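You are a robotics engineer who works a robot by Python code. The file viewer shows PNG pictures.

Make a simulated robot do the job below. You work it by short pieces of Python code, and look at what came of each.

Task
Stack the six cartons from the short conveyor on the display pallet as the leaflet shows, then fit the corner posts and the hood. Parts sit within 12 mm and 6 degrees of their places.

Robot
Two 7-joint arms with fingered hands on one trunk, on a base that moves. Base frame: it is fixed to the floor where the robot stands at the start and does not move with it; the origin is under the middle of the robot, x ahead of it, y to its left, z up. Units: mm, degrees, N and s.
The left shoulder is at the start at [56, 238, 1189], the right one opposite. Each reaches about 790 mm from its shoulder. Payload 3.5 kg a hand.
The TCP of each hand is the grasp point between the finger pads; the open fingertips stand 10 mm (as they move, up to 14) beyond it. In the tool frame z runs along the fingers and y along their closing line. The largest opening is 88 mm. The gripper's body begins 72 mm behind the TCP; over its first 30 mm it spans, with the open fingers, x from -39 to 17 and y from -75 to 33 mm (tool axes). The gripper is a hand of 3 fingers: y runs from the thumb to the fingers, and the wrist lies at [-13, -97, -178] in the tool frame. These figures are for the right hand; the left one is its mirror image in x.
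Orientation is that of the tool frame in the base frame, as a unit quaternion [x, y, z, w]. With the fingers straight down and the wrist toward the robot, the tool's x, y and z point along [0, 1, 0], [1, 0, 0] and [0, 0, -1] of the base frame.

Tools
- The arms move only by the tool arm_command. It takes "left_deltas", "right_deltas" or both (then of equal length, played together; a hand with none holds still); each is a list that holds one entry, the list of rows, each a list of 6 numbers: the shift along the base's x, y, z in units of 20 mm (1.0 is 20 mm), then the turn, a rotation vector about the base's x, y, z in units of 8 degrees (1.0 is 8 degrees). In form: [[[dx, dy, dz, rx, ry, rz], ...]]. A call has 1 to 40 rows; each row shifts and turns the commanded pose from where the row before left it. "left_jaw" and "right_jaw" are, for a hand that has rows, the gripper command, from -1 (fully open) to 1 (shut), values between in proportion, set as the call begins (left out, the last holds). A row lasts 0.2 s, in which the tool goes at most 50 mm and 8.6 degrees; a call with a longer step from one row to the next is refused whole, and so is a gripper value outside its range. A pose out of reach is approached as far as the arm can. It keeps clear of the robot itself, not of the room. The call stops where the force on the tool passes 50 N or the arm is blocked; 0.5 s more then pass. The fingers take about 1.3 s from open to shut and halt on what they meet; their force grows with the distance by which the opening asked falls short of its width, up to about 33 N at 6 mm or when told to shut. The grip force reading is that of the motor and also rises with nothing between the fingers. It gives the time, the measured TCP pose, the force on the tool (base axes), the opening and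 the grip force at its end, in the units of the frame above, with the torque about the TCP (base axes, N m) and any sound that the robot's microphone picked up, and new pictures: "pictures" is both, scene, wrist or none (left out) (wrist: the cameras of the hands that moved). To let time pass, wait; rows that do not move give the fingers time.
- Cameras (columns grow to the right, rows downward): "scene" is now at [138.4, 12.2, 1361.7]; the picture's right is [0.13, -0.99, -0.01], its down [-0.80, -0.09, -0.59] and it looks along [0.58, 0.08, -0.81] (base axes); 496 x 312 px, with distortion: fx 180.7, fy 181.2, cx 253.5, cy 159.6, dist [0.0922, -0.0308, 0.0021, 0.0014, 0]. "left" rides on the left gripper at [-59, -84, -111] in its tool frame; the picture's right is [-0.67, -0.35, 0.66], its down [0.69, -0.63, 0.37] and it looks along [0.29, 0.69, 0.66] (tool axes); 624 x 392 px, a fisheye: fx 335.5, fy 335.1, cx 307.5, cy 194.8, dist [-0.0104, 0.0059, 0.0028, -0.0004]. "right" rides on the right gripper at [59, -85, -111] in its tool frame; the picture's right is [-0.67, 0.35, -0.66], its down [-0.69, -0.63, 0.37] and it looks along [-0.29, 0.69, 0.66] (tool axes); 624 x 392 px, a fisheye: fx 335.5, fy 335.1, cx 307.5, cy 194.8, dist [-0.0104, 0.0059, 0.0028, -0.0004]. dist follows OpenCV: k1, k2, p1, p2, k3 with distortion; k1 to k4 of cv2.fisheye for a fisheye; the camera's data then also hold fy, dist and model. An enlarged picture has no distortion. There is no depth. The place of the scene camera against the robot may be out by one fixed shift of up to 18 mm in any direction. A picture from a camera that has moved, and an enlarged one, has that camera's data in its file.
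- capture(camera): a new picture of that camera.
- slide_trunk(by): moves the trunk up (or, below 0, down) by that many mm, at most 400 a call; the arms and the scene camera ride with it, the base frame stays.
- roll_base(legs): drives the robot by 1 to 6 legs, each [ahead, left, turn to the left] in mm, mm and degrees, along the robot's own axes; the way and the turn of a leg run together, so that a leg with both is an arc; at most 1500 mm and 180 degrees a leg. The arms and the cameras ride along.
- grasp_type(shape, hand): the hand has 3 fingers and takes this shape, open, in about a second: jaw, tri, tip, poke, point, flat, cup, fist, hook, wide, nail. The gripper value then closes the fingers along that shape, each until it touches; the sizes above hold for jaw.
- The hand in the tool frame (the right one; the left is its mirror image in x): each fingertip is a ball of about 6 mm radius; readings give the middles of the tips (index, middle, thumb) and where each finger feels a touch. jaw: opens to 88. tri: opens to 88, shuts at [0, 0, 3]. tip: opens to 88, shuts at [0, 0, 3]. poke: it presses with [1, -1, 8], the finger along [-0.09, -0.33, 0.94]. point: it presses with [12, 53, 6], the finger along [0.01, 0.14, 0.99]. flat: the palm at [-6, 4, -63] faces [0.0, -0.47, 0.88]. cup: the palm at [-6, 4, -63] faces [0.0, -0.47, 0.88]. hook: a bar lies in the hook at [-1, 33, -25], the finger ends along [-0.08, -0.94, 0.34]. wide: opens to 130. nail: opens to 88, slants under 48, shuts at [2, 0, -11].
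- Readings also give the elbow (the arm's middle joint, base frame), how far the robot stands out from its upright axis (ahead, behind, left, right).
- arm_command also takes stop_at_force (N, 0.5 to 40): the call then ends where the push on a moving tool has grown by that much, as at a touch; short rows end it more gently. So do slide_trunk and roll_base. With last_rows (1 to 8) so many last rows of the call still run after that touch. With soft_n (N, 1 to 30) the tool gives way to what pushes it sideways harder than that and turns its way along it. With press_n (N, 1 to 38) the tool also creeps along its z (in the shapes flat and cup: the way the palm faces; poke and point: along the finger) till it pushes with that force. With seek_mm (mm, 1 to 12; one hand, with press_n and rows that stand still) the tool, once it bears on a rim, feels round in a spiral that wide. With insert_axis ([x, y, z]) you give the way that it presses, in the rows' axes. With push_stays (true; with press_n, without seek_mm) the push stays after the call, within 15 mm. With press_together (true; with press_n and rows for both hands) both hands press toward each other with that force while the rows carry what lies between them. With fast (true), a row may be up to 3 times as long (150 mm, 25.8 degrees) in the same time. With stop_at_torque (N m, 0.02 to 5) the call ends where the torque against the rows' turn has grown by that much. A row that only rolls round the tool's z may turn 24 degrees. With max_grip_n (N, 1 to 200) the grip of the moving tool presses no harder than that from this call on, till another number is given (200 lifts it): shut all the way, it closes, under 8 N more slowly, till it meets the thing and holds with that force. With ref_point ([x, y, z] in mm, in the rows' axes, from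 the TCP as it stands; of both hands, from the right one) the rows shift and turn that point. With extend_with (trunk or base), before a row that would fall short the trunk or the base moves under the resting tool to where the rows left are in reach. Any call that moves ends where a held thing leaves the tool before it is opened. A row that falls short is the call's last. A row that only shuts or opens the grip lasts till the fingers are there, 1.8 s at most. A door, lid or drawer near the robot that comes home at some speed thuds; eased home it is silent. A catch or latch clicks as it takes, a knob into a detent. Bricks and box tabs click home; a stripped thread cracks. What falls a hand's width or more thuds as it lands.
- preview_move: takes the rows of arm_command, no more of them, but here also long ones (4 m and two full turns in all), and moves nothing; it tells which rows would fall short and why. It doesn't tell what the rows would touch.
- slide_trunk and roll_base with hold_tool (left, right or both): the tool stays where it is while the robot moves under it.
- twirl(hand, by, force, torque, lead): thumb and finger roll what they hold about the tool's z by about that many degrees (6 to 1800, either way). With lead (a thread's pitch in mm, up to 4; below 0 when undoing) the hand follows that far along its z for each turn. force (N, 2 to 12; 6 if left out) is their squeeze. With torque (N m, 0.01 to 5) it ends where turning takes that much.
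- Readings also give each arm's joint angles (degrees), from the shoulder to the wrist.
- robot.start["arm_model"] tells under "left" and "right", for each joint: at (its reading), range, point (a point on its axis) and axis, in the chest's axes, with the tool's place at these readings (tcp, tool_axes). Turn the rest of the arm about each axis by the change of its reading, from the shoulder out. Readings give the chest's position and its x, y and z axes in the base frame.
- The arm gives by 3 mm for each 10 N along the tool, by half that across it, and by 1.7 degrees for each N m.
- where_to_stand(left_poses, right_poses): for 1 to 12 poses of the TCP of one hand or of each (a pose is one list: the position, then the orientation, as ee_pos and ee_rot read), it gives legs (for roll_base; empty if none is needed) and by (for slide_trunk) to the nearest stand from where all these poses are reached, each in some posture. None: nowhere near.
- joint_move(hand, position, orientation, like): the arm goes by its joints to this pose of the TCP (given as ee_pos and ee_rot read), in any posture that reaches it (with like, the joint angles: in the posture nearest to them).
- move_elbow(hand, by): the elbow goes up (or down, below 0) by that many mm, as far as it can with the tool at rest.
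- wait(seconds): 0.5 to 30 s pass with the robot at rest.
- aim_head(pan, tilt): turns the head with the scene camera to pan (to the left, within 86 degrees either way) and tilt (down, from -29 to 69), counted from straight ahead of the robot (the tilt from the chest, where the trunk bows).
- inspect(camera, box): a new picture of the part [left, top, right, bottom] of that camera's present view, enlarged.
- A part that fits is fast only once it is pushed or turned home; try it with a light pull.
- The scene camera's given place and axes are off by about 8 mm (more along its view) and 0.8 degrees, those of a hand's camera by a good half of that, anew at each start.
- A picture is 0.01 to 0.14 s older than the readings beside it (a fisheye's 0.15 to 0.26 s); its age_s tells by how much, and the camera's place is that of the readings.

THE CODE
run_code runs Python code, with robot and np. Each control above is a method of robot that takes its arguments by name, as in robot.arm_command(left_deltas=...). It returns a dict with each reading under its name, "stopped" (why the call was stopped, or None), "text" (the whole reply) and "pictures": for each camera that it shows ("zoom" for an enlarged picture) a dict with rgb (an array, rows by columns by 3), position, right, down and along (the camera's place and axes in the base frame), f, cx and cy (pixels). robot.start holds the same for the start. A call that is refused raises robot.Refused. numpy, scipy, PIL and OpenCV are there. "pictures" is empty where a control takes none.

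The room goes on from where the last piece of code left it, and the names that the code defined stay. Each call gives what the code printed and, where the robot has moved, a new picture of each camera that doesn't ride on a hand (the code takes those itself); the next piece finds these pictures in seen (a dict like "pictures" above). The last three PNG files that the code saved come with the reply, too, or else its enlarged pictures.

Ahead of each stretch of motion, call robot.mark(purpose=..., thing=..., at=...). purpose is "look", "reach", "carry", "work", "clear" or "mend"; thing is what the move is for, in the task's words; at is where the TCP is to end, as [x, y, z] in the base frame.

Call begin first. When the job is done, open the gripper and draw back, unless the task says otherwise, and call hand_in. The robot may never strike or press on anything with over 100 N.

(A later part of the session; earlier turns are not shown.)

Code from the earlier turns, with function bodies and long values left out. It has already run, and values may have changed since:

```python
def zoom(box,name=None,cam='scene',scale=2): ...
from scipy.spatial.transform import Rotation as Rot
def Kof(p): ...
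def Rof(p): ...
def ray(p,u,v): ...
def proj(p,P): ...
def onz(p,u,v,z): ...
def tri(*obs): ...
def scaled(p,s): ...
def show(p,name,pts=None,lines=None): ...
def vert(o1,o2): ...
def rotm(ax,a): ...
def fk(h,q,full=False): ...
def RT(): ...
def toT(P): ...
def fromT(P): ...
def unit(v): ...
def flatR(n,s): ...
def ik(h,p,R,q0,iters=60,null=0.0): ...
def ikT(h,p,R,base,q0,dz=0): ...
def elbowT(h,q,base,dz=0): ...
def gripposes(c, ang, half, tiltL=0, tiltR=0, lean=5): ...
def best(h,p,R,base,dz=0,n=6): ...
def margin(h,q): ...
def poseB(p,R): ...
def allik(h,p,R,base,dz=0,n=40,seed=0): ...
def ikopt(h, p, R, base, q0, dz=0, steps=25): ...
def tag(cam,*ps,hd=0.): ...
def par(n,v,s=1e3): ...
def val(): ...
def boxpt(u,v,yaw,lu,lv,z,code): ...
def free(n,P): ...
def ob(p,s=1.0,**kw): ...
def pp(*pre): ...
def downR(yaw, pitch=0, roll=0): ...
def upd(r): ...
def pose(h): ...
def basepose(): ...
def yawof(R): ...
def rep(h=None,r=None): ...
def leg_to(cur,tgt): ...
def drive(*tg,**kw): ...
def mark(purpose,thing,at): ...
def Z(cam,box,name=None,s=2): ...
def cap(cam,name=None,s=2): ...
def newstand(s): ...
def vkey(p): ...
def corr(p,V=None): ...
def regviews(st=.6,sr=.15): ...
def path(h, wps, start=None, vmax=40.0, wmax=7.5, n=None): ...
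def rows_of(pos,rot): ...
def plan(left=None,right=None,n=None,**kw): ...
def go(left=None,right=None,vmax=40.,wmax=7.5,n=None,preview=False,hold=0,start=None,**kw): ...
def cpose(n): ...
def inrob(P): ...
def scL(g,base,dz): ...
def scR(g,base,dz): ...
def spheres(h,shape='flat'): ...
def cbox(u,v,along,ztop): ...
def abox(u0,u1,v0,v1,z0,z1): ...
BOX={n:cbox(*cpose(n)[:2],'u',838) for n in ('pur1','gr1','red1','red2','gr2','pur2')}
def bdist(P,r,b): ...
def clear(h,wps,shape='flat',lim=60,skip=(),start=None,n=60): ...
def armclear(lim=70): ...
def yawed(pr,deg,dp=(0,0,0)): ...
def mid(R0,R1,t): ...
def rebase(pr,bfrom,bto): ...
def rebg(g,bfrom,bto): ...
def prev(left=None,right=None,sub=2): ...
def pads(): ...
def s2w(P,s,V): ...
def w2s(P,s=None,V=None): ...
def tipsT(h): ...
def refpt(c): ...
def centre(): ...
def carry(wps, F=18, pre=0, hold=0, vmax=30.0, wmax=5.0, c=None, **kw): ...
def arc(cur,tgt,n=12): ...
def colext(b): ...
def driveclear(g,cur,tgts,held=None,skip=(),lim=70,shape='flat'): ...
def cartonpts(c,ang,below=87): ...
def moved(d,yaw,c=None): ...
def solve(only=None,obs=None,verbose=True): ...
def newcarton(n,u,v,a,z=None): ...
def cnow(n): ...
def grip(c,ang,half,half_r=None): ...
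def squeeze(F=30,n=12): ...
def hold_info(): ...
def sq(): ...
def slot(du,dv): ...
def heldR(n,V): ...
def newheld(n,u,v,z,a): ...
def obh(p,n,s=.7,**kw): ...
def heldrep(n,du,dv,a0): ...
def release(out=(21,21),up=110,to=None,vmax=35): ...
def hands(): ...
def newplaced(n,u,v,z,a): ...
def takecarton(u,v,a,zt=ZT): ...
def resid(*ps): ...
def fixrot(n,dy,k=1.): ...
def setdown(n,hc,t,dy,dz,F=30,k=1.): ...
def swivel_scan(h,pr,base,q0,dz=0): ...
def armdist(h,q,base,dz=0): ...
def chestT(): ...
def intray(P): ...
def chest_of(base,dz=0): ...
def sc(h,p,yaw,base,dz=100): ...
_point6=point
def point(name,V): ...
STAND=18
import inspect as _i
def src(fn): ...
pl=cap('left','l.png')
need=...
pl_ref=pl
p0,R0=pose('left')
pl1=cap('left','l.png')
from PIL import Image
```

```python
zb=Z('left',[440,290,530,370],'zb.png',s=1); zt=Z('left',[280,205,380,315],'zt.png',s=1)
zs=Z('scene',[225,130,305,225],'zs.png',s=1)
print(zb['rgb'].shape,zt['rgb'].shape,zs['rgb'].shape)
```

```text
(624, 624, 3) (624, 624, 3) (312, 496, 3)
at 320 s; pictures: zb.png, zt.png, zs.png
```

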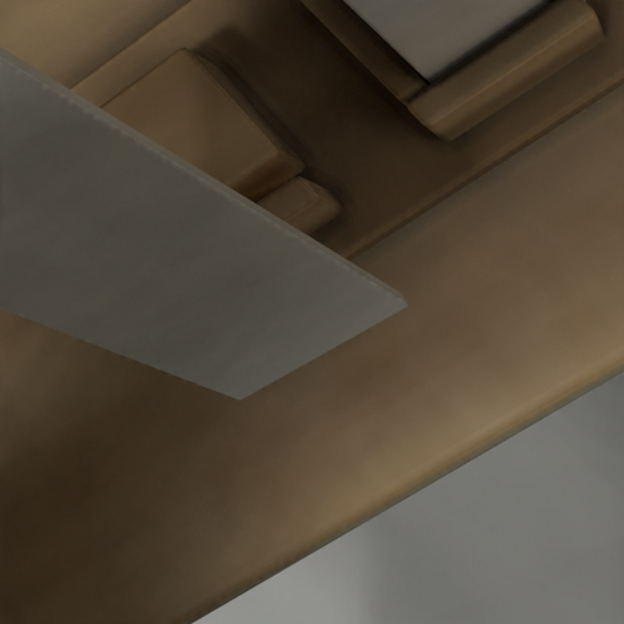

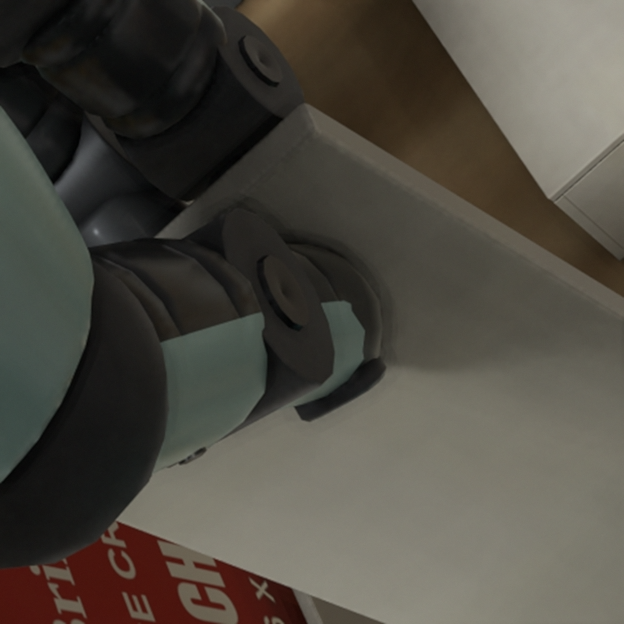

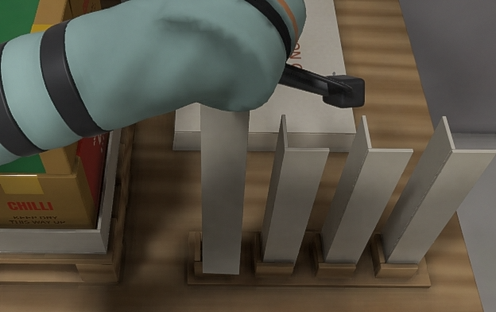

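```python
from scipy.optimize import least_squares
LEG=44.4; PL=317.
PP={'OC':(0,0),'UE':(LEG,0),'VE':(0,-LEG),'IC':(4,-4),'UI':(LEG,-4),'VI':(4,-LEG)}
def ploc(n,L=None):
    L=L or PL; k,e=n.split('_'); return np.array([*PP[k],0 if e=='t' else -L],float)
def fitpost(obs,P0,R0,pri=(2,2,2),piv=np.array([2,-27.5,-12.]),sL=1.5,srot=(6,6,4),verbose=True):
    # obs: (pic,name,u,v,sigma); name 'OC_b' = point, 'OC_e' = on that long edge. P0: pivot point prior
    C=[(ray(corr(p),u,v),n,s) for p,n,u,v,s in obs]
    def unpack(x):
        R=Rot.from_rotvec(np.radians(x[3:6])).as_matrix()@R0; return P0+x[:3]-R@piv,R,PL+x[6]
    def res(x):
        O,R,L=unpack(x); out=[]
        for (c,d),n,s in C:
            if n.endswith('_e'):
                a=O+R@ploc(n[:-1]+'t'); nn=unit(np.cross(d,R[:,2])); out.append((a-c)@nn/s)
            else:
                e=O+R@ploc(n,L)-c; e1=unit(np.cross(d,[0,1,.01])); e2=np.cross(d,e1); out+=[e@e1/s,e@e2/s]
        return np.r_[out,x[:3]/np.array(pri),x[3:6]/np.array(srot),x[6]/sL]
    f=least_squares(res,np.zeros(7),loss='soft_l1'); O,R,L=unpack(f.x)
    if verbose:
        sd=np.sqrt(np.diag(np.linalg.inv(f.jac.T@f.jac)))
        print('x',f.x.round(2),'sd',sd.round(2)); print('res',res(f.x)[:-7].round(1)); print('OC top',O.round(1),'OC bot',(O+R@ploc('OC_b',L)).round(1),'L',round(L,1))
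    return O,R,L
p1,R1=pose('left')
obs=[(zb,'VE_b',407,306,.6),(zb,'OC_b',240,401,.6),(zt,'VE_t',316,131,.4),(zt,'VI_t',306,103,.5),(zt,'OC_e',118,520,.4),(zt,'OC_e',413,623,.4),(zb,'OC_e',0,310,.6),
     (zs,'OC_b',202,274,2),(zs,'VE_b',239,274,2),(zs,'OC_e',200,106,2),(zs,'VE_e',249,112,2)]
O,Rp,L=fitpost(obs,p1+[0,0,-3],np.eye(3))
print('TCP',p1.round(1)); print('in tool: O',(R1.T@(O-p1)).round(1),'axis',(R1.T@-Rp[:,2]).round(3))
```

```text
x [ 0.03  4.55  0.11 -0.38  8.34 -2.05 -0.94] sd [0.87 0.6  1.3  0.13 0.19 0.86 1.82]
res [-0.  -0.2  0.4  0.4 -0.3  0.1  0.9  0.2  0.2 -2.1  0.7 -0.9 -0.1 -1.9 -0.9  0.5  0.5]
OC top [ 515.1 -649.5 1036.7] OC bot [ 469.3 -650.7  724. ] L 316.1
TCP [ 514.4 -681.6 1027.7]
in tool: O [32.1  0.5 -9.2] axis [ 0.   -0.14  0.99]
at 320 s; pictures: none, as the robot has not moved
```

```python
def corrs(p):
    # calibrated camera in the coordinates of the present stand
    V=val(); q=dict(corr(p,V)); q['position']=w2s(q['position'],V=V); Rz=rotm([0,0,1],-np.radians(V.get(f's{STAND}a',0)))
    for k in ('right','down','along'): q[k]=Rz@q[k]
    return q
def fitpost(obs,P0,R0,pri=(1.5,2,2),piv=np.array([2,-27.5,-12.]),sL=1.5,srot=(6,6,2),verbose=True):
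    C=[(ray(corrs(p),u,v),n,s) for p,n,u,v,s in obs]
    def unpack(x):
        R=R0@Rot.from_rotvec(np.radians(x[3:6])).as_matrix(); return P0+R0@x[:3]-R@piv,R,PL+x[6]
    def res(x):
        O,R,L=unpack(x); out=[]
        for (c,d),n,s in C:
            if n.endswith('_e'):
                a=O+R@ploc(n[:-1]+'t'); nn=unit(np.cross(d,R[:,2])); out.append((a-c)@nn/s)
            else:
                e=O+R@ploc(n,L)-c; e1=unit(np.cross(d,[0,1,.01])); e2=np.cross(d,e1); out+=[e@e1/s,e@e2/s]
        return np.r_[out,x[:3]/np.array(pri),x[3:6]/np.array(srot),x[6]/sL]
    f=least_squares(res,np.zeros(7),loss='soft_l1'); O,R,L=unpack(f.x)
    if verbose:
        sd=np.sqrt(np.diag(np.linalg.inv(f.jac.T@f.jac)))
        print('x',f.x.round(2),'sd',sd.round(2)); print('res',res(f.x)[:-7].round(1)); print('OC top',O.round(1),'OC bot',(O+R@ploc('OC_b',L)).round(1),'L',round(L,1))
    return O,R,L
O,Rp,L=fitpost(obs,p1+[0,0,-3],np.eye(3))
INH={}
def sethold(h,O,Rp): p,R=pose(h); INH[h]=(R.T@(O-p),R.T@Rp); print('in tool: O',INH[h][0].round(1),'down axis',(-INH[h][1][:,2]).round(3))
sethold('left',O,Rp)
def Rz_(a): return rotm([0,0,1],np.radians(a))
def handR(h,Rpost): return Rpost@INH[h][1].T
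def handfor(h,Otop,Rpost): R=handR(h,Rpost); return (np.array(Otop,float)-R@INH[h][0],R)
def postof(h,pR=None): p,R=pR or pose(h); return p+R@INH[h][0],R@INH[h][1]
def postpts(O,R,n=12): return np.array([O+R@np.array([*PP[k],-z]) for k in ('OC','UE','VE','IC') for z in np.linspace(0,PL,n)]+[O+R@np.array([a,b,-z]) for a,b in ((22,0),(0,-22)) for z in np.linspace(0,PL,n)])
def postclear(h,wps,skip=(),lim=60,start=None):
    pos,rot=path(h,wps,n=50,start=start); P=np.array([postpts(*postof(h,(p,R))) for p,R in zip(pos,rot.as_matrix())])
    d={k:round(float(bdist(P,0,b))) for k,b in BOX.items() if k not in skip}; print('post clearance',{k:x for k,x in d.items() if x<lim})
BOX.pop('post0',None)
W=[(np.array([450,-645,1085.]),mid(R1,handR('left',Rz_(-90)),.15)),(np.array([390,-540,1105.]),handR('left',Rz_(-50))),(np.array([370,-412,1105.]),handR('left',Rz_(-90)))]
postclear('left',W); clear('left',W,shape='jaw'); prev(left=W)
g={'left':W[-1],'right':pose('right')}
driveclear(g,basepose(),[(190,-210,0)],held=postpts(*postof('left',W[-1])),shape='jaw')
```

```text
x [ 0.05  2.03 -0.11 -0.37  8.36 -1.95 -0.95] sd [0.8  0.56 1.21 0.13 0.18 0.83 1.83]
res [ 0.1 -0.2  0.3  0.4 -0.3  0.2  0.9  0.2  0.2 -2.2  0.7 -0.9 -0.1 -1.8 -0.9  0.5  0.4]
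OC top [ 515.1 -652.  1036.5] OC bot [ 469.2 -653.2  723.8] L 316.0
in tool: O [29.6  0.5 -9. ] down axis [ 0.   -0.14  0.99]
post clearance {'post1': 43, 'rack': 44}
left clearance {}
left hand would fall short: row 4, 5 (row 4: joint 4 at its end (1 is at the shoulder); short by 40.0 mm and 12.0 degrees; another posture of the arm reaches the last pose; with extend_with the robot looks for a place from which the rows are in reach)
left {}
right {}
held {'tray': 26, 'B': 33, 'D': 64, 'F': 32}
column reaches u 362
at 320 s; pictures: scene
```

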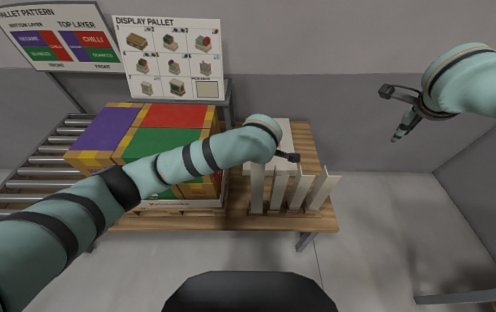

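```python
W=[(np.array([462,-645,1080.]),mid(R1,handR('left',Rz_(-90)),.12)),(np.array([445,-540,1105.]),handR('left',Rz_(-45))),(np.array([445,-400,1105.]),handR('left',Rz_(-90)))]
postclear('left',W); clear('left',W,shape='jaw'); prev(left=W)
g={'left':W[-1],'right':pose('right')}
driveclear(g,basepose(),[(80,-300,0),(190,-210,0)],held=postpts(*postof('left',W[-1])),shape='jaw')
```

```text
post clearance {'tray': 20, 'B': 43, 'C': 21, 'D': 23, 'post1': 43, 'rack': 44}
left clearance {}
every row is in reach
left {}
right {}
held {'tray': 29, 'B': 38, 'C': 39, 'D': 39, 'F': 36}
column reaches u 362
at 320 s; pictures: scene
```

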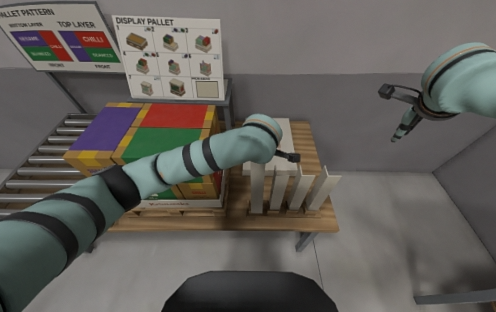

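```python
W=[(np.array([455,-650,1080.]),mid(R1,handR('left',Rz_(-90)),.12)),(np.array([432,-540,1105.]),handR('left',Rz_(-45))),(np.array([445,-400,1105.]),handR('left',Rz_(-90)))]
r=go(left=W,vmax=25,wmax=6)
pl2=cap('left','l.png')
O_,R_=postof('left'); print(O_.round(1),R_.round(3))
print(proj(corrs(pl2),[O_+R_@ploc(n,316) for n in ('OC_b','VE_b','VE_t')]).round(0))
```

```text
t=324.9 left p=[ 444.7 -398.  1105.1] yaw=-88.0 z=[ 0.01 -0.15 -0.99] F=[ 0.1 -0.4 -1. ] T=[-0.02  0.02  0.02] open=0.0 grip=33.2 q=[  23.   62.   -7.  112.  139. -102.  -19.] elbow=[ 206. -159. 1168.]
  > left_touch: [[-5.2, 0.1, 3.7], [9.8, 1.2, 2.4], [1.3, -3.1, 2.9]]
  > left joints allow a turn about the tool's z of: [40.0, -130.0]
[ 474.2 -396.2 1114.1] [[ 0.01  1.   -0.  ]
 [-1.    0.01  0.01]
 [ 0.01  0.    1.  ]]
[[ 956.  707.]
 [1016.  663.]
 [ 671.  458.]]
at 325 s; pictures: scene, l.png
```

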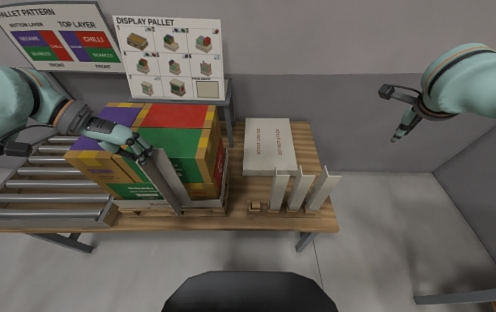

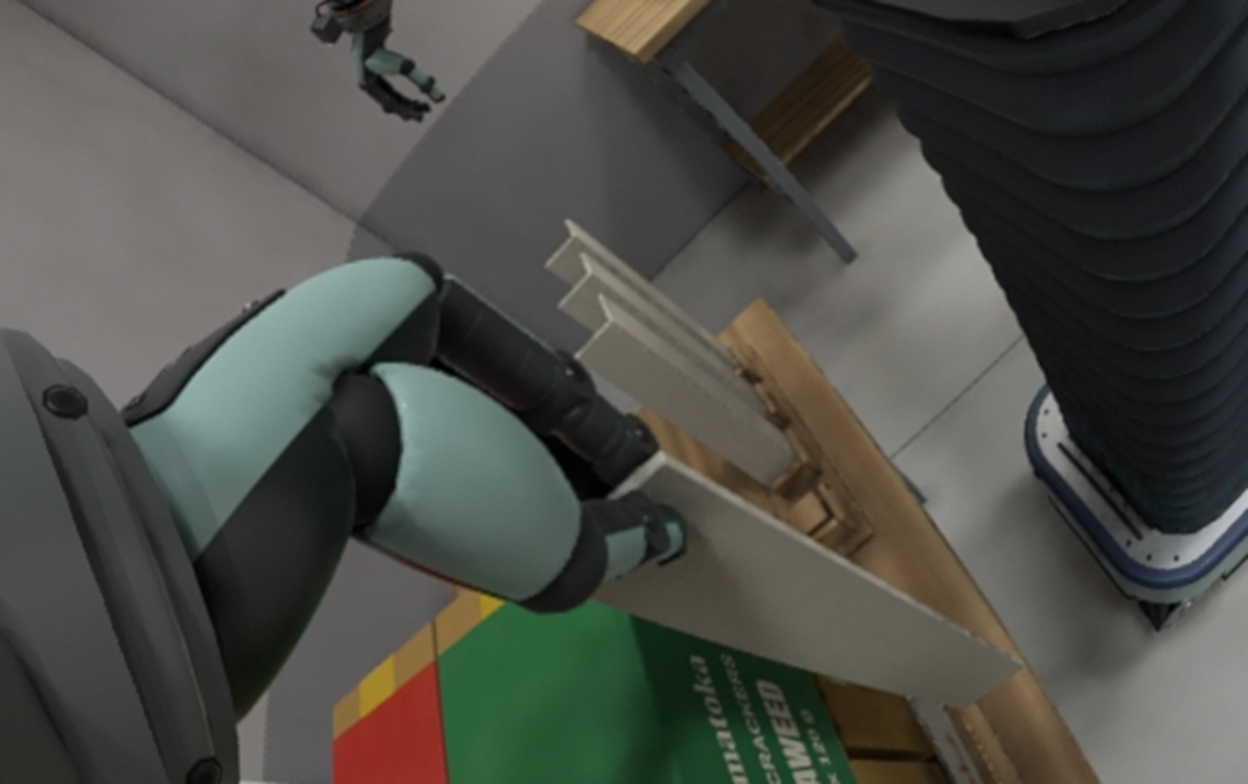

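```python
r=drive((80,-300,0),(190,-210,0)); STAND=19; newstand(STAND); rep()
ps=cap('scene','s.png'); pl3=cap('left','l.png')
```

```text
base [ 188.8 -216.2    0.1] None
t=328.7 left p=[ 558.8   42.5 1102.4] yaw=-88.0 z=[ 0.   -0.15 -0.99] F=[-0.5  0.2 -1.1] T=[0.   0.03 0.  ] open=0.0 grip=33.2 q=[  23.   62.   -7.  112.  139. -102.  -19.] elbow=[ 318.  279. 1168.]
t=328.7 right p=[ 632.7 -568.7 1127.5] yaw=-45.1 z=[ 0.  0. -1.] F=[0.4 0.3 0.2] T=[ 0.02 -0.01  0.  ] open=30.0 grip=0.0 q=[  54.   80.  -46.  122.   95. -119.  136.] elbow=[ 357. -725. 1297.]
at 329 s; pictures: scene, s.png, l.png
```

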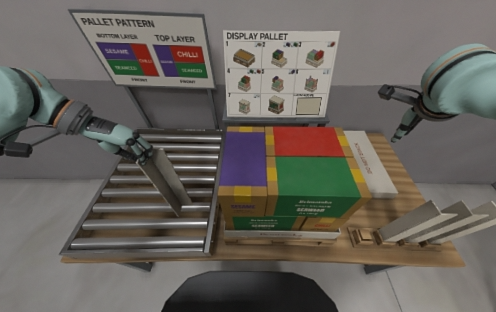

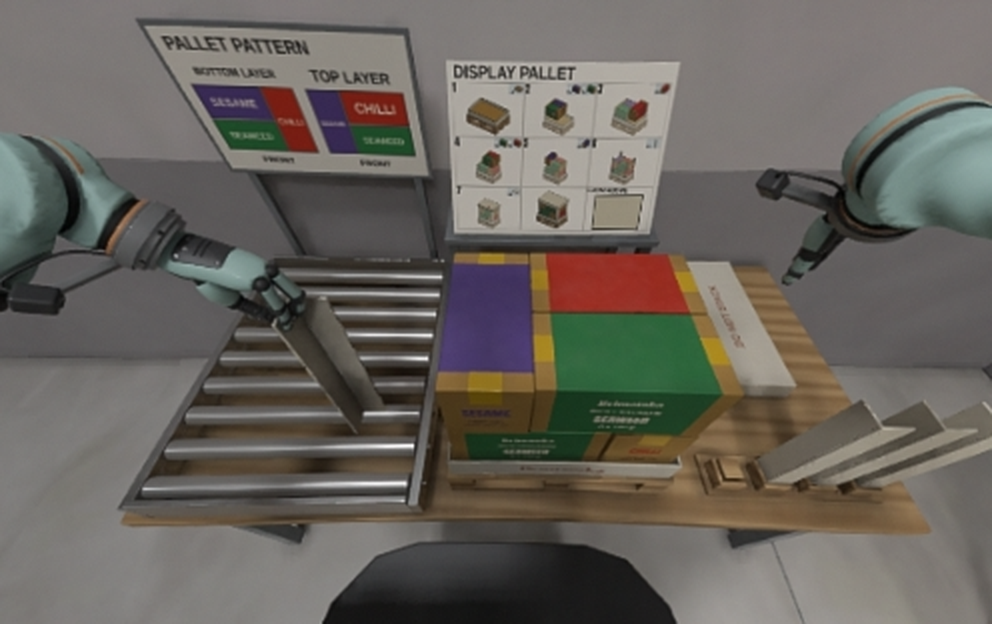

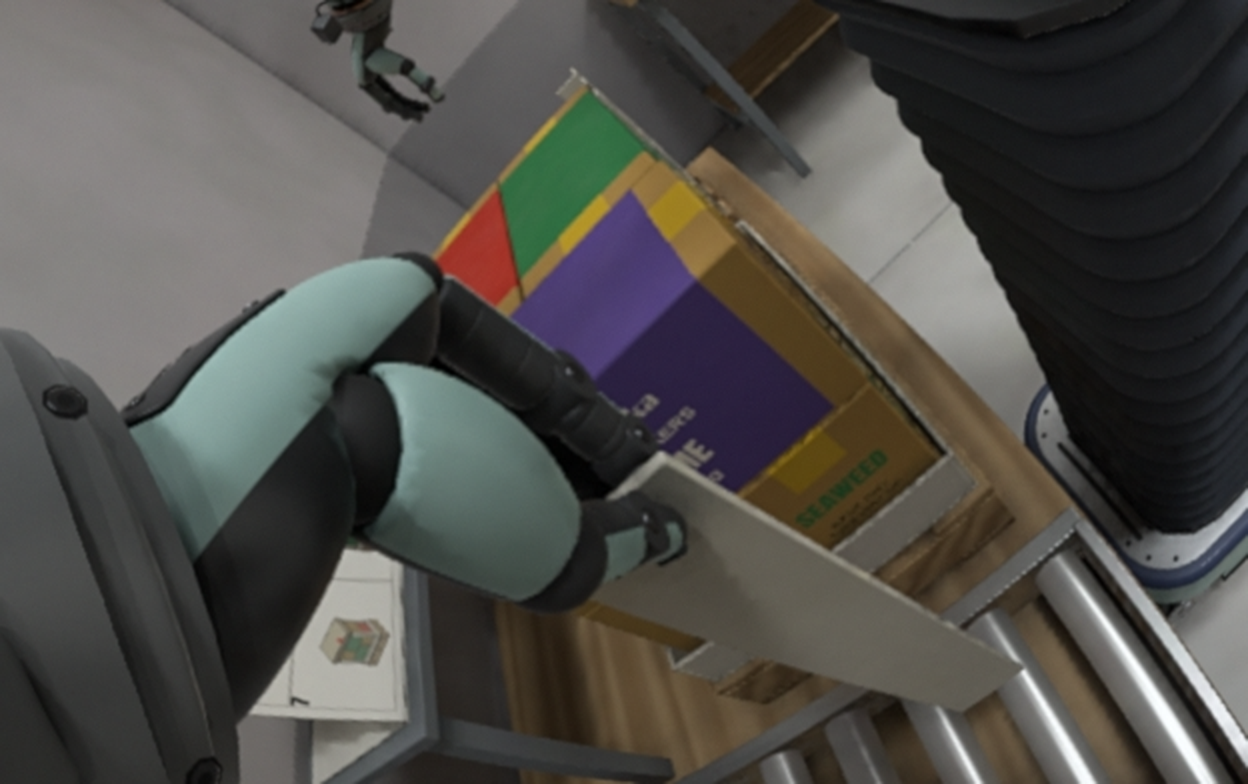

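```python
za=Z('left',[440,200,520,280],'za.png',s=1); zb=Z('left',[310,295,390,375],'zb.png',s=1); zc=Z('left',[450,300,530,380],'zc.png',s=1)
```

```text
at 329 s; pictures: za.png, zb.png, zc.png
```

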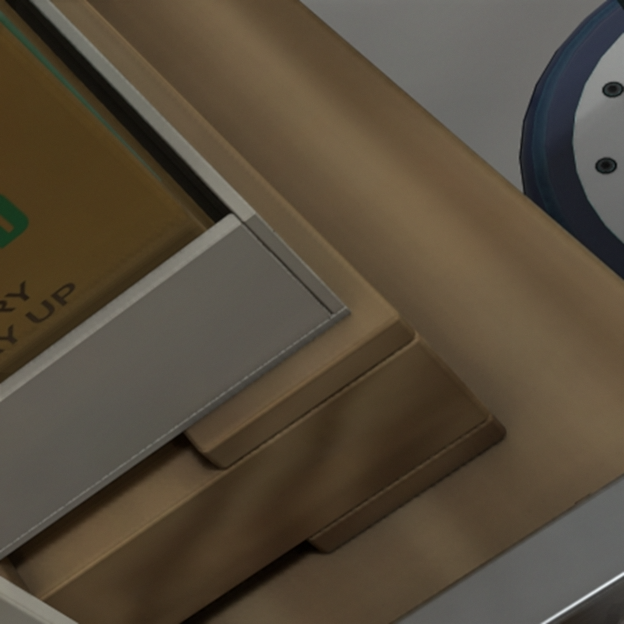

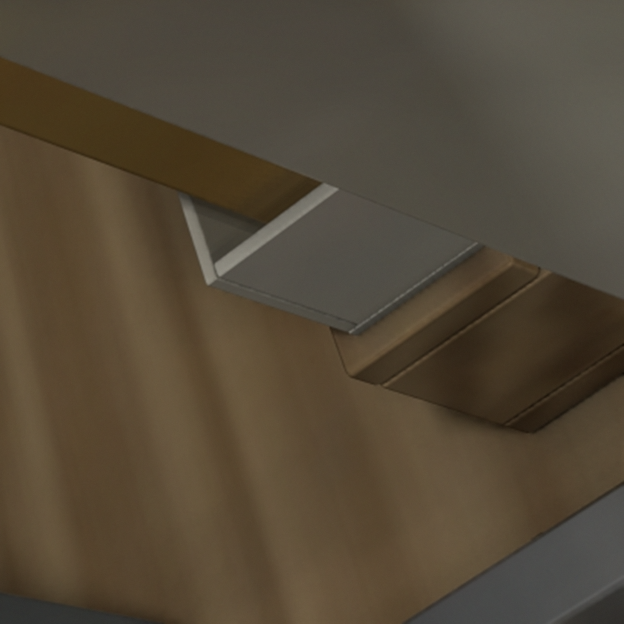

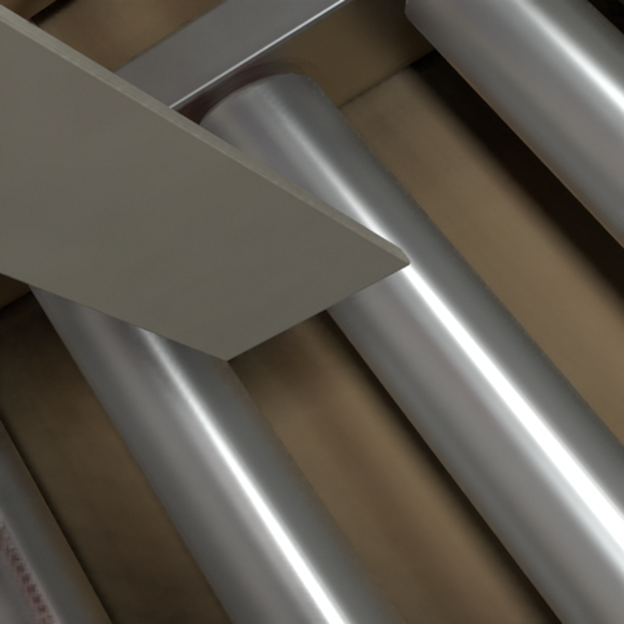

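```python
zs=Z('scene',[120,135,205,222],'zs.png',s=2); zs2=Z('scene',[215,205,285,250],'zs2.png',s=2); zs3=Z('scene',[290,205,360,250],'zs3.png',s=2)
```

```text
at 329 s; pictures: zs.png, zs2.png, zs3.png
```

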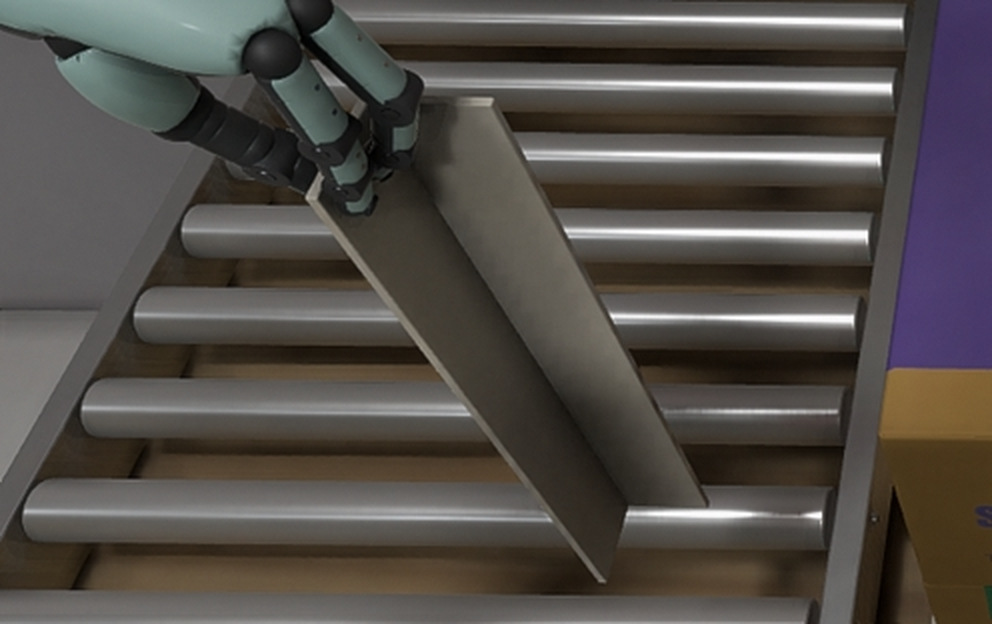

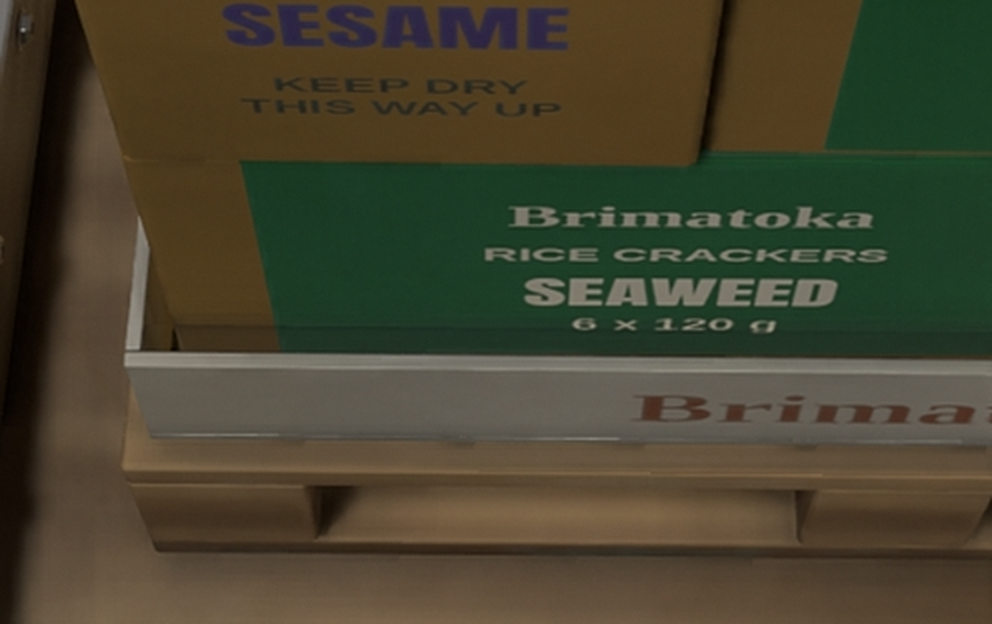

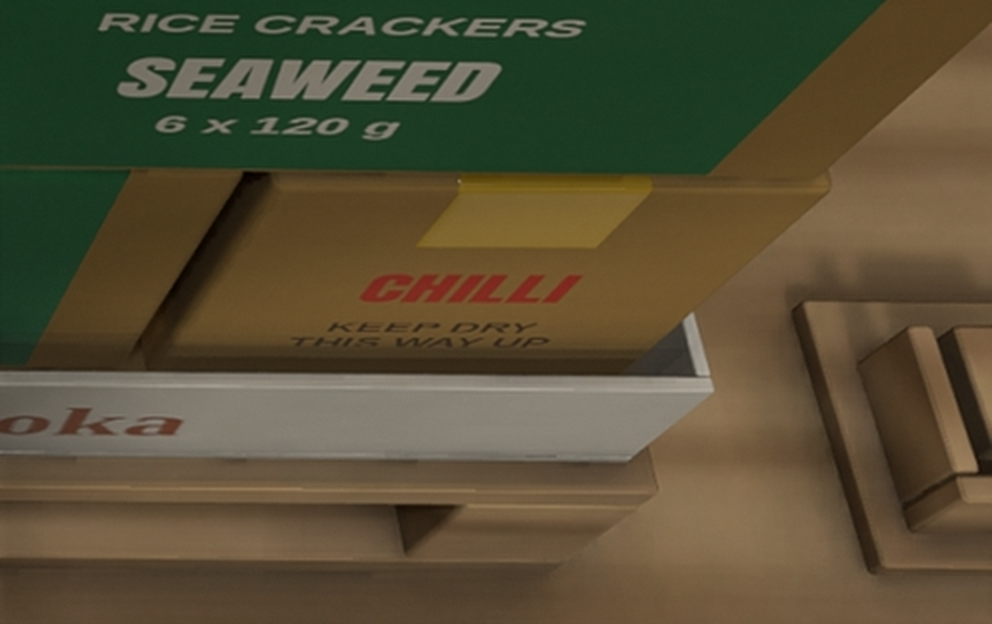

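```python
ob(za,.6,tray_FL=(257,214),tray_FL_b=(350,313)); ob(zb,.6,tray_BL=(207,284),tray_BL_b=(352,334))
ob(zs2,.8,tray_FL=(124,365),tray_FL_b=(150,439)); ob(zs3,.8,tray_FR=(713,392),tray_FR_b=(627,463))
regviews(); solve(verbose=False); pp(['s19','tu','tv','ta']); resid([za,zb,zs2,zs3])
p1,R1=pose('left')
obs=[(zc,'VE_b',410,262,.6),(zc,'OC_b',227,361,.6),(zc,'OC_e',0,273,.6),(zb,'OC_e',0,57,.5),(pl3,'VE_t',667,460,.6),
 (zs,'VE_t',307,200,1.),(zs,'VI_t',316,201,1.),(zs,'UE_t',493,98,1.),(zs,'UI_t',492,106,1.),(zs,'VI_b',606,582,1.),(zs,'IC_b',627,506,1.2),(zs,'UI_b',707,505,1.)]
O,Rp,L=fitpost(obs,p1+[0,0,-3],Rz_(-90)); print(Rp.round(3),p1.round(1))
print('inner corner BL',slot(136.7,202.2))
```

```text
Traceback (most recent call last):
  File "code113", line 4, in <module>
    regviews(); solve(verbose=False); pp(['s19','tu','tv','ta']); resid([za,zb,zs2,zs3])
                                      ~~^^^^^^^^^^^^^^^^^^^^^^^^
  File "code20", line 68, in pp
    def pp(*pre): print(', '.join(f'{n}={PAR[n][0]:.1f}±{SD[n]:.1f}' for n in PAR if any(n.startswith(x) for x in pre)))
                        ~~~~~~~~~^^^^^^^^^^^^^^^^^^^^^^^^^^^^^^^^^^^^^^^^^^^^^^^^^^^^^^^^^^^^^^^^^^^^^^^^^^^^^^^^^^^^^^
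  File "code20", line 68, in <genexpr>
    def pp(*pre): print(', '.join(f'{n}={PAR[n][0]:.1f}±{SD[n]:.1f}' for n in PAR if any(n.startswith(x) for x in pre)))
                                                                                     ~~~^^^^^^^^^^^^^^^^^^^^^^^^^^^^^^
  File "code20", line 68, in <genexpr>
    def pp(*pre): print(', '.join(f'{n}={PAR[n][0]:.1f}±{SD[n]:.1f}' for n in PAR if any(n.startswith(x) for x in pre)))
                                                                                         ~~~~~~~~~~~~^^^
TypeError: startswith first arg must be str or a tuple of str, not list
at 329 s; pictures: none, as the robot has not moved
```

```python
pp('s19','tu','tv','ta')
try: resid([za,zb,zs2,zs3])
except Exception as e: print(e)
p1,R1=pose('left')
obs=[(zc,'VE_b',410,262,.6),(zc,'OC_b',227,361,.6),(zc,'OC_e',0,273,.6),(zb,'OC_e',0,57,.5),(pl3,'VE_t',667,460,.6),
 (zs,'VE_t',307,200,1.),(zs,'VI_t',316,201,1.),(zs,'UE_t',493,98,1.),(zs,'UI_t',492,106,1.),(zs,'VI_b',606,582,1.),(zs,'IC_b',627,506,1.2),(zs,'UI_b',707,505,1.)]
O,Rp,L=fitpost(obs,p1+[0,0,-3],Rz_(-90)); print(Rp.round(3),p1.round(1))
print('inner corner BL',slot(136.7,202.2))
```

```text
tu=642.7±0.5, tv=-321.3±0.6, ta=0.2±0.1, s19u=2.3±1.1, s19v=-1.5±1.2, s19a=-0.0±0.1

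x [-0.57  1.02  2.68 -0.74  0.83  0.17 -5.87] sd [0.44 0.46 0.69 0.14 0.11 0.72 1.58]
res [ 0.4  0.3  1.  -0.2 -0.5 -0.1  0.5  0.8 -0.3 -0.3 -0.1  0.7 -0.3  0.1 -0.6 -0.8 -1.2  0.5 -1.   0.2 -2.4 -0.3]
OC top [ 587.5   45.  1113.8] OC bot [583.5  49.5 802.7] L 311.1
[[ 0.    1.    0.01]
 [-1.    0.   -0.01]
 [-0.01 -0.01  1.  ]] [ 558.8   42.5 1102.4]
inner corner BL (array([ 776.46, -117.1 ]), 0.1888125327865781)
at 329 s; pictures: none, as the robot has not moved
```

```python
O,Rp,L=fitpost(obs,p1+[0,0,-3],Rz_(-90),sL=15); print(Rp.round(3),p1.round(1))
pp('z','t','p','d','c')
```

```text
x [-0.57  1.08  2.39 -0.79  0.85  0.25 -7.4 ] sd [0.43 0.45 0.66 0.13 0.11 0.75 1.59]
res [ 0.3  0.8  1.1  0.1 -0.4 -0.3  0.4  0.5 -0.4 -0.2 -0.2  0.9 -0.4  0.2 -0.7 -0.6 -0.9  0.1 -0.7 -0.2 -2.  -0.8]
OC top [ 587.6   45.  1113.4] OC bot [583.3  49.6 803.9] L 309.6
[[ 0.    1.    0.01]
 [-1.    0.   -0.01]
 [-0.01 -0.01  1.  ]] [ 558.8   42.5 1102.4]
ztop=836.8±0.4, zroll=699.2±0.6, pur1u=615.1±0.7, pur1v=372.4±0.7, pur1a=0.5±0.1, pur2u=917.6±0.8, pur2v=44.8±0.7, pur2a=0.2±0.2, tu=642.7±0.5, tv=-321.3±0.6, ta=0.2±0.1, tlu=281.8±0.4, tlv=412.8±0.5, tz=773.6±0.5, tzb=711.7±0.7, palFL_u=493.1±1.0, palFL_v=-108.0±0.9, palFL_z=709.3±2.0, purBu=629.6±0.8, purBv=376.6±0.8, purBa=-21.7±0.1, dlu=264.9±1.0, dlv=394.9±1.0, dz=743.4±0.9, ztab=621.1±1.3, p3u=659.9±2.3, p3v=44.0±2.4, p3a=-0.0±0.5, p4u=617.3±1.6, p4v=47.1±1.8, p4a=-0.1±0.4, p5u=623.4±2.5, p5v=44.8±3.1, p5a=1.6±0.6, p6u=622.9±0.9, p6v=44.9±0.8, p6a=0.4±0.2, pleg=44.4±0.2, pz=942.7±0.7, post0u=512.6±0.8, post0v=-651.1±0.9, post0a=-0.0±0.4, post1u=512.8±0.9, post1v=-735.0±1.0, post1a=0.1±0.5, post2u=513.1±1.0, post2v=-818.9±1.1, post2a=-0.1±0.5, post3u=513.1±1.1, post3v=-902.3±1.2, post3a=0.1±0.6
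at 329 s; pictures: none, as the robot has not moved
```

```python
PL=310.; sethold('left',O,Rp)
def ocat(su,sv,out=0,ztop=1100):
    t,ta=slot(su*(135.8+out),sv*(201.3+out)); return np.r_[t,ztop]
Rq=Rz_(-90+.2)
W=[handfor('left',(785,-40,1108),Rq),handfor('left',ocat(1,1,12,1100),Rq)]
postclear('left',W); clear('left',W,shape='jaw'); prev(left=W)
r=go(left=W,vmax=25,wmax=6)
pl4=cap('left','l.png')
```

```text
in tool: O [ 28.8   0.1 -11.2] down axis [-0.01 -0.16  0.99]
post clearance {'tray': 15, 'A': 16, 'F': 16}
left clearance {'F': 54}
every row is in reach
t=332.0 left p=[ 756.9 -112.5 1089.6] yaw=-88.3 z=[ 0.02 -0.16 -0.99] F=[-0.9 -0.7 -0.3] T=[-0.    0.02  0.01] open=0.0 grip=33.5 q=[  61.   29.  -26.   59.  120. -101.  -30.] elbow=[ 497.  103. 1189.]
  > left_touch: [[-5.4, 0.7, 2.9], [11.0, 1.2, 1.7], [1.6, -3.2, 2.1]]
  > left joints allow a turn about the tool's z of: [30.0, -150.0]
at 332 s; pictures: scene, l.png
```

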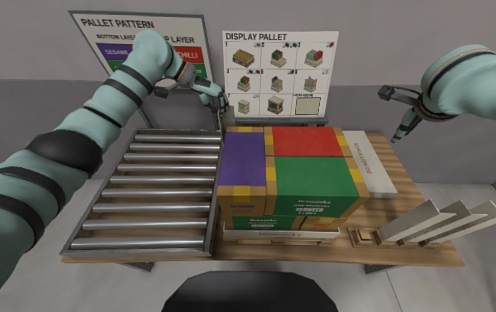

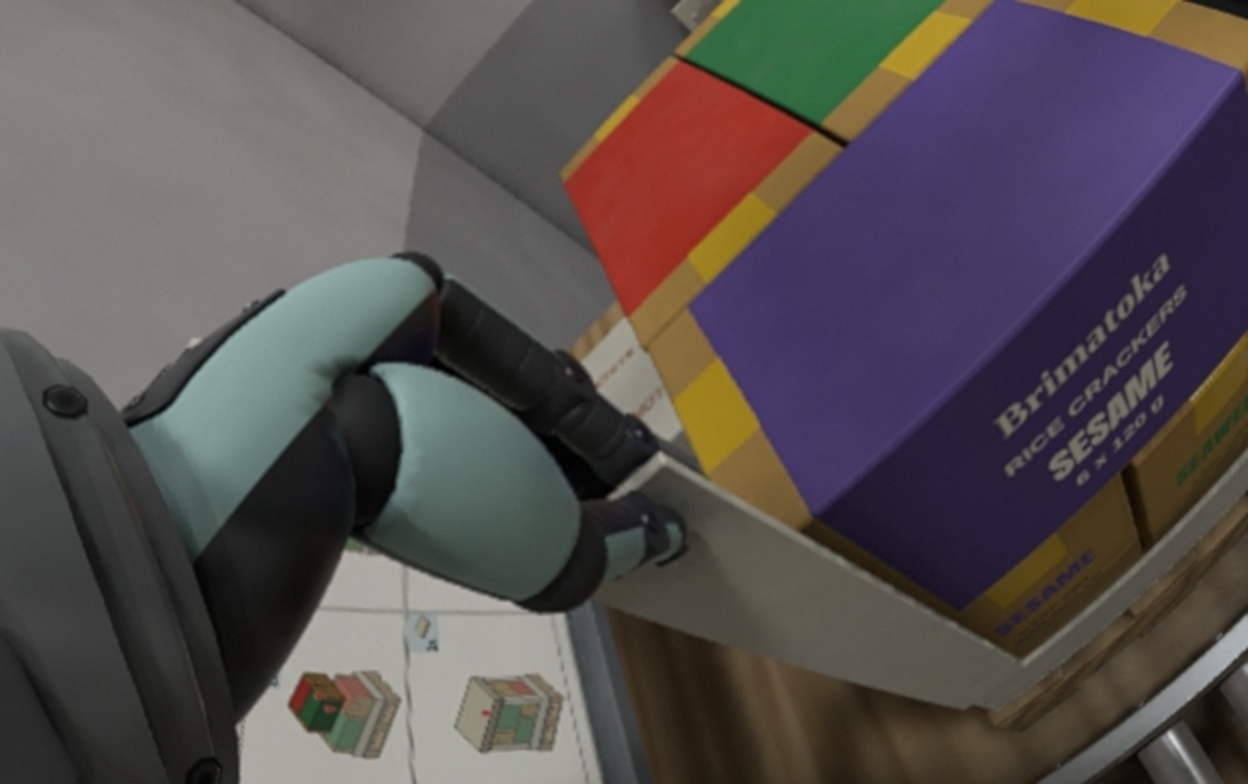

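```python
zc=Z('left',[465,300,545,380],'zc.png',s=1)
zs=Z('scene',[190,85,260,165],'zs.png',s=2)
O_,R_=postof('left'); print(O_.round(1),R_.round(3))
V=val()
def traylines():
    V=val(); hu,hv=V['tlu']/2,V['tlv']/2; out=[]
    for d in (0,4):
        c=[np.r_[slot(a*(hu-d),b*(hv-d))[0],V['tz']] for a,b in ((1,1),(1,-1),(-1,-1),(-1,1))]
        out+=[(c[i],c[(i+1)%4]) for i in range(4)]
    return out
def postlines(O,R):
    P=lambda n:O+R@ploc(n); out=[]
    for e in 'tb':
        s=['OC','UE','UI','IC','VI','VE']; out+=[(P(s[i]+'_'+e),P(s[(i+1)%6]+'_'+e)) for i in range(6)]
    return out+[(P(k+'_t'),P(k+'_b')) for k in ('OC','UE','VE')]
show(corrs(zc),'zc2.png',lines=traylines()+postlines(O_,R_))
```

```text
[ 785.4 -110.  1101. ] [[ 0.  1. -0.]
 [-1.  0. -0.]
 [-0.  0.  1.]]
at 332 s; pictures: zc.png, zs.png, zc2.png
```

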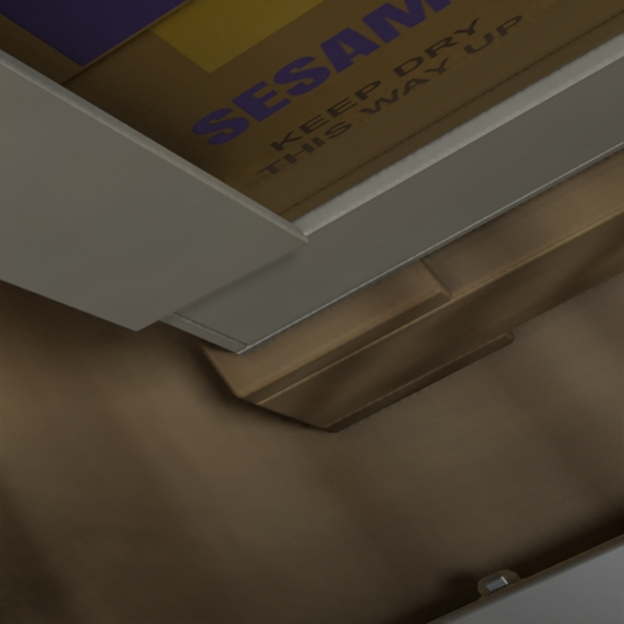

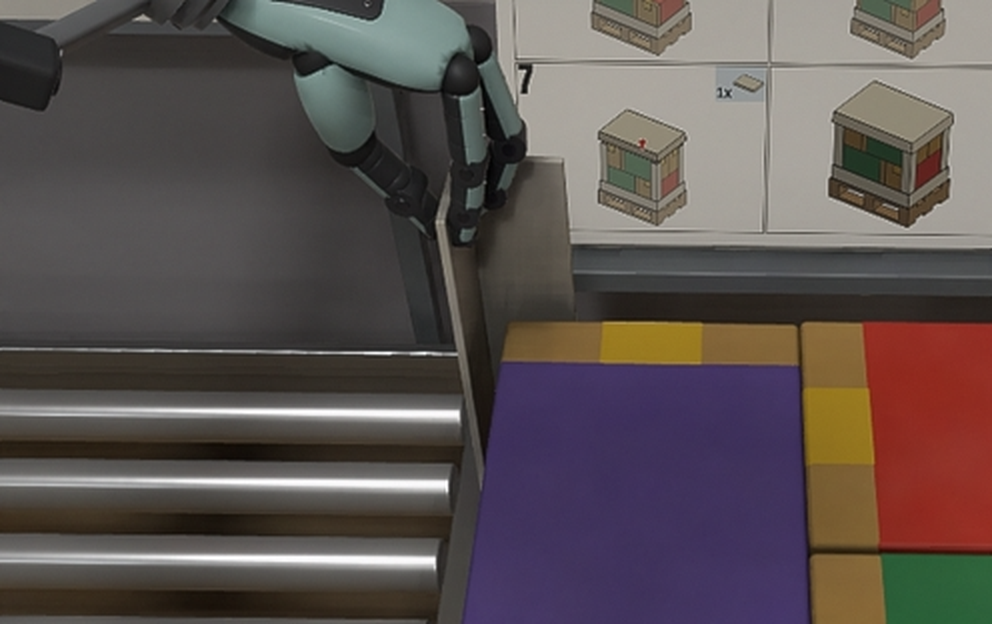

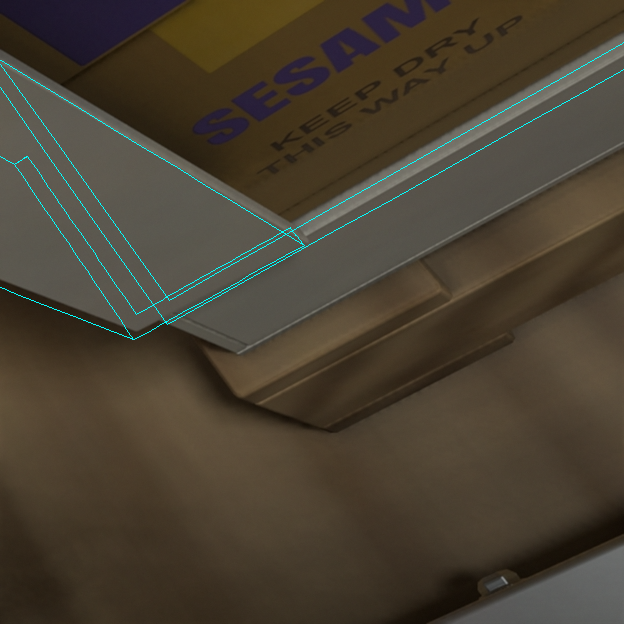

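```python
def postpose(su,sv,yaw,top,bot,ztop):
    # top, bot: outward offsets (u,v) of the outer corner from its seat, at the post's top and foot
    t,ta=slot(su*(135.8+top[0]),sv*(201.3+top[1])); b,_=slot(su*(135.8+bot[0]),sv*(201.3+bot[1]))
    z=unit(np.r_[t-b,PL]); ax=np.cross([0,0,1],z)
    return np.r_[t,ztop],Rot.from_rotvec(ax).as_matrix()@Rz_(yaw+ta)
def postrep(h,su,sv):
    O,R=postof(h); s=ocat(su,sv); b=O+R@ploc('OC_b'); sg=np.array([su,sv])
    print('top out',((O-s)[:2]*sg).round(1),'foot out',((b-s)[:2]*sg).round(1),'z top/foot',O[2].round(1),b[2].round(1),'yaw',round(np.degrees(np.arctan2(R[1,0],R[0,0])),1))
r=go(left=[handfor('left',*postpose(1,1,-90,(2,1),(-5,-5),1096))],vmax=6,wmax=1); postrep('left',1,1)
r=go(left=[handfor('left',*postpose(1,1,-90,(2,1),(-5,-5),1070))],vmax=6,wmax=1,stop_at_force=4); postrep('left',1,1)
zc=Z('left',[455,290,535,370],'zc.png',s=1); show(corrs(zc),'zc2.png',lines=traylines()+postlines(*postof('left')))
```

```text
t=333.3 left p=[ 749.5 -119.4 1085.9] yaw=-87.8 z=[-0.   -0.18 -0.98] F=[ 0.9  0.1 -0.6] T=[ 0.01 -0.01 -0.01] open=0.0 grip=33.0 q=[  60.   29.  -26.   61.  120. -100.  -29.] elbow=[ 488.  102. 1182.]
  > left_touch: [[-4.7, 0.6, 3.3], [9.3, 0.3, 2.2], [1.5, -4.5, 2.8]]
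  > left joints allow a turn about the tool's z of: [30.0, -150.0]
top out [2.7 1.5] foot out [-3.9 -4.2] z top/foot 1096.6 786.8 yaw -89.7
t=335.2 left p=[ 749.7 -117.9 1060.5] yaw=-87.9 z=[-0.01 -0.18 -0.98] F=[ 0.4 -1.2 -1.3] T=[-0.01  0.    0.06] open=0.0 grip=33.2 q=[ 58.  27. -26.  59. 118. -99. -33.] elbow=[ 488.  100. 1172.]
  > left_touch: [[-5.3, -0.3, 2.4], [8.8, 1.3, 2.3], [1.0, -4.0, 2.1]]
  > left joints allow a turn about the tool's z of: [30.0, -150.0]
top out [3. 3.] foot out [-4.2 -2.7] z top/foot 1071.2 761.3 yaw -89.8
at 335 s; pictures: scene, zc.png, zc2.png
```

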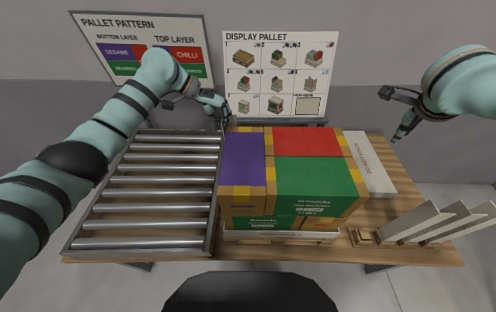

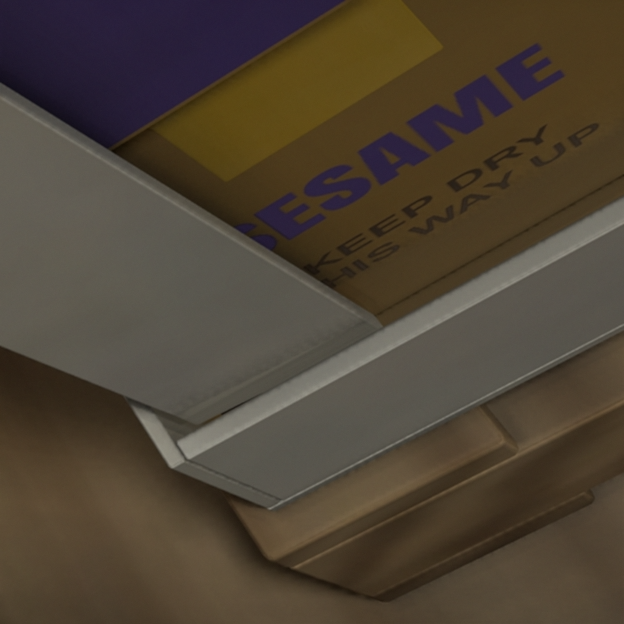

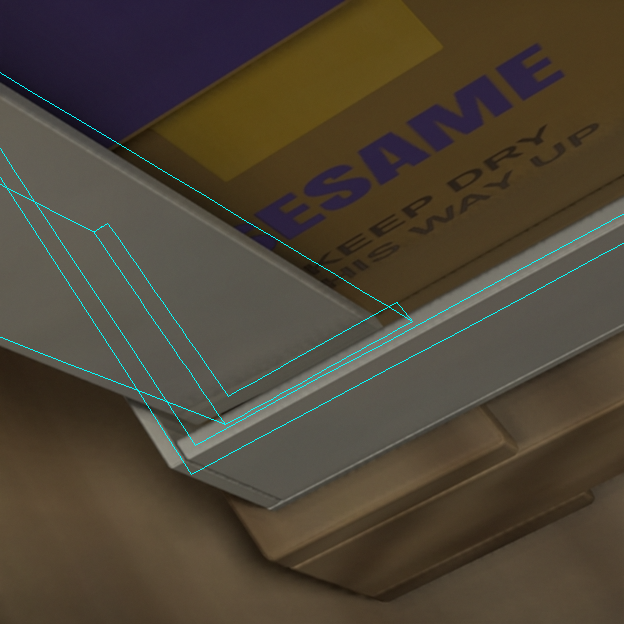

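```python
r=go(left=[handfor('left',*postpose(1,1,-90,(3.5,0),(8,3),1066))],vmax=6,wmax=1); postrep('left',1,1)
r=go(left=[handfor('left',*postpose(1,1,-90,(3.5,-.5),(8,3),1046))],vmax=5,wmax=1,stop_at_force=4); postrep('left',1,1)
zc=Z('left',[455,290,535,370],'zc.png',s=1); zs=Z('scene',[190,85,260,165],'zs.png',s=2); pl=cap('left','l.png')
```

```text
t=337.2 left p=[ 749.1 -119.9 1051.3] yaw=-88.1 z=[ 0.03 -0.15 -0.99] F=[-0.4  0.1 -0.4] T=[-0.01  0.    0.  ] open=0.0 grip=33.1 q=[ 57.  27. -26.  61. 116. -97. -33.] elbow=[ 483.  102. 1168.]
  > left_touch: [[-3.4, -0.6, 2.8], [8.9, 0.1, 1.2], [-0.2, -3.6, 1.4]]
  > left joints allow a turn about the tool's z of: [30.0, -160.0]
top out [1.9 0.7] foot out [6.1 3.3] z top/foot 1063.1 753.1 yaw -89.6
t=338.8 left p=[ 751.5 -120.6 1036.4] yaw=-88.1 z=[ 0.03 -0.15 -0.99] F=[-0.3 -0.1 -0.9] T=[ 0.03  0.04 -0.04] open=0.0 grip=32.6 q=[ 56.  26. -26.  59. 114. -96. -36.] elbow=[ 484.   95. 1160.]
  > left_touch: [[-4.0, -0.1, 3.1], [8.8, 1.3, 2.9], [0.7, -4.5, 1.9]]
  > left joints allow a turn about the tool's z of: [30.0, -190.0]
top out [4.3 0.1] foot out [8.5 2.7] z top/foot 1048.2 738.2 yaw -89.6
at 339 s; pictures: scene, zc.png, zs.png, l.png
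```

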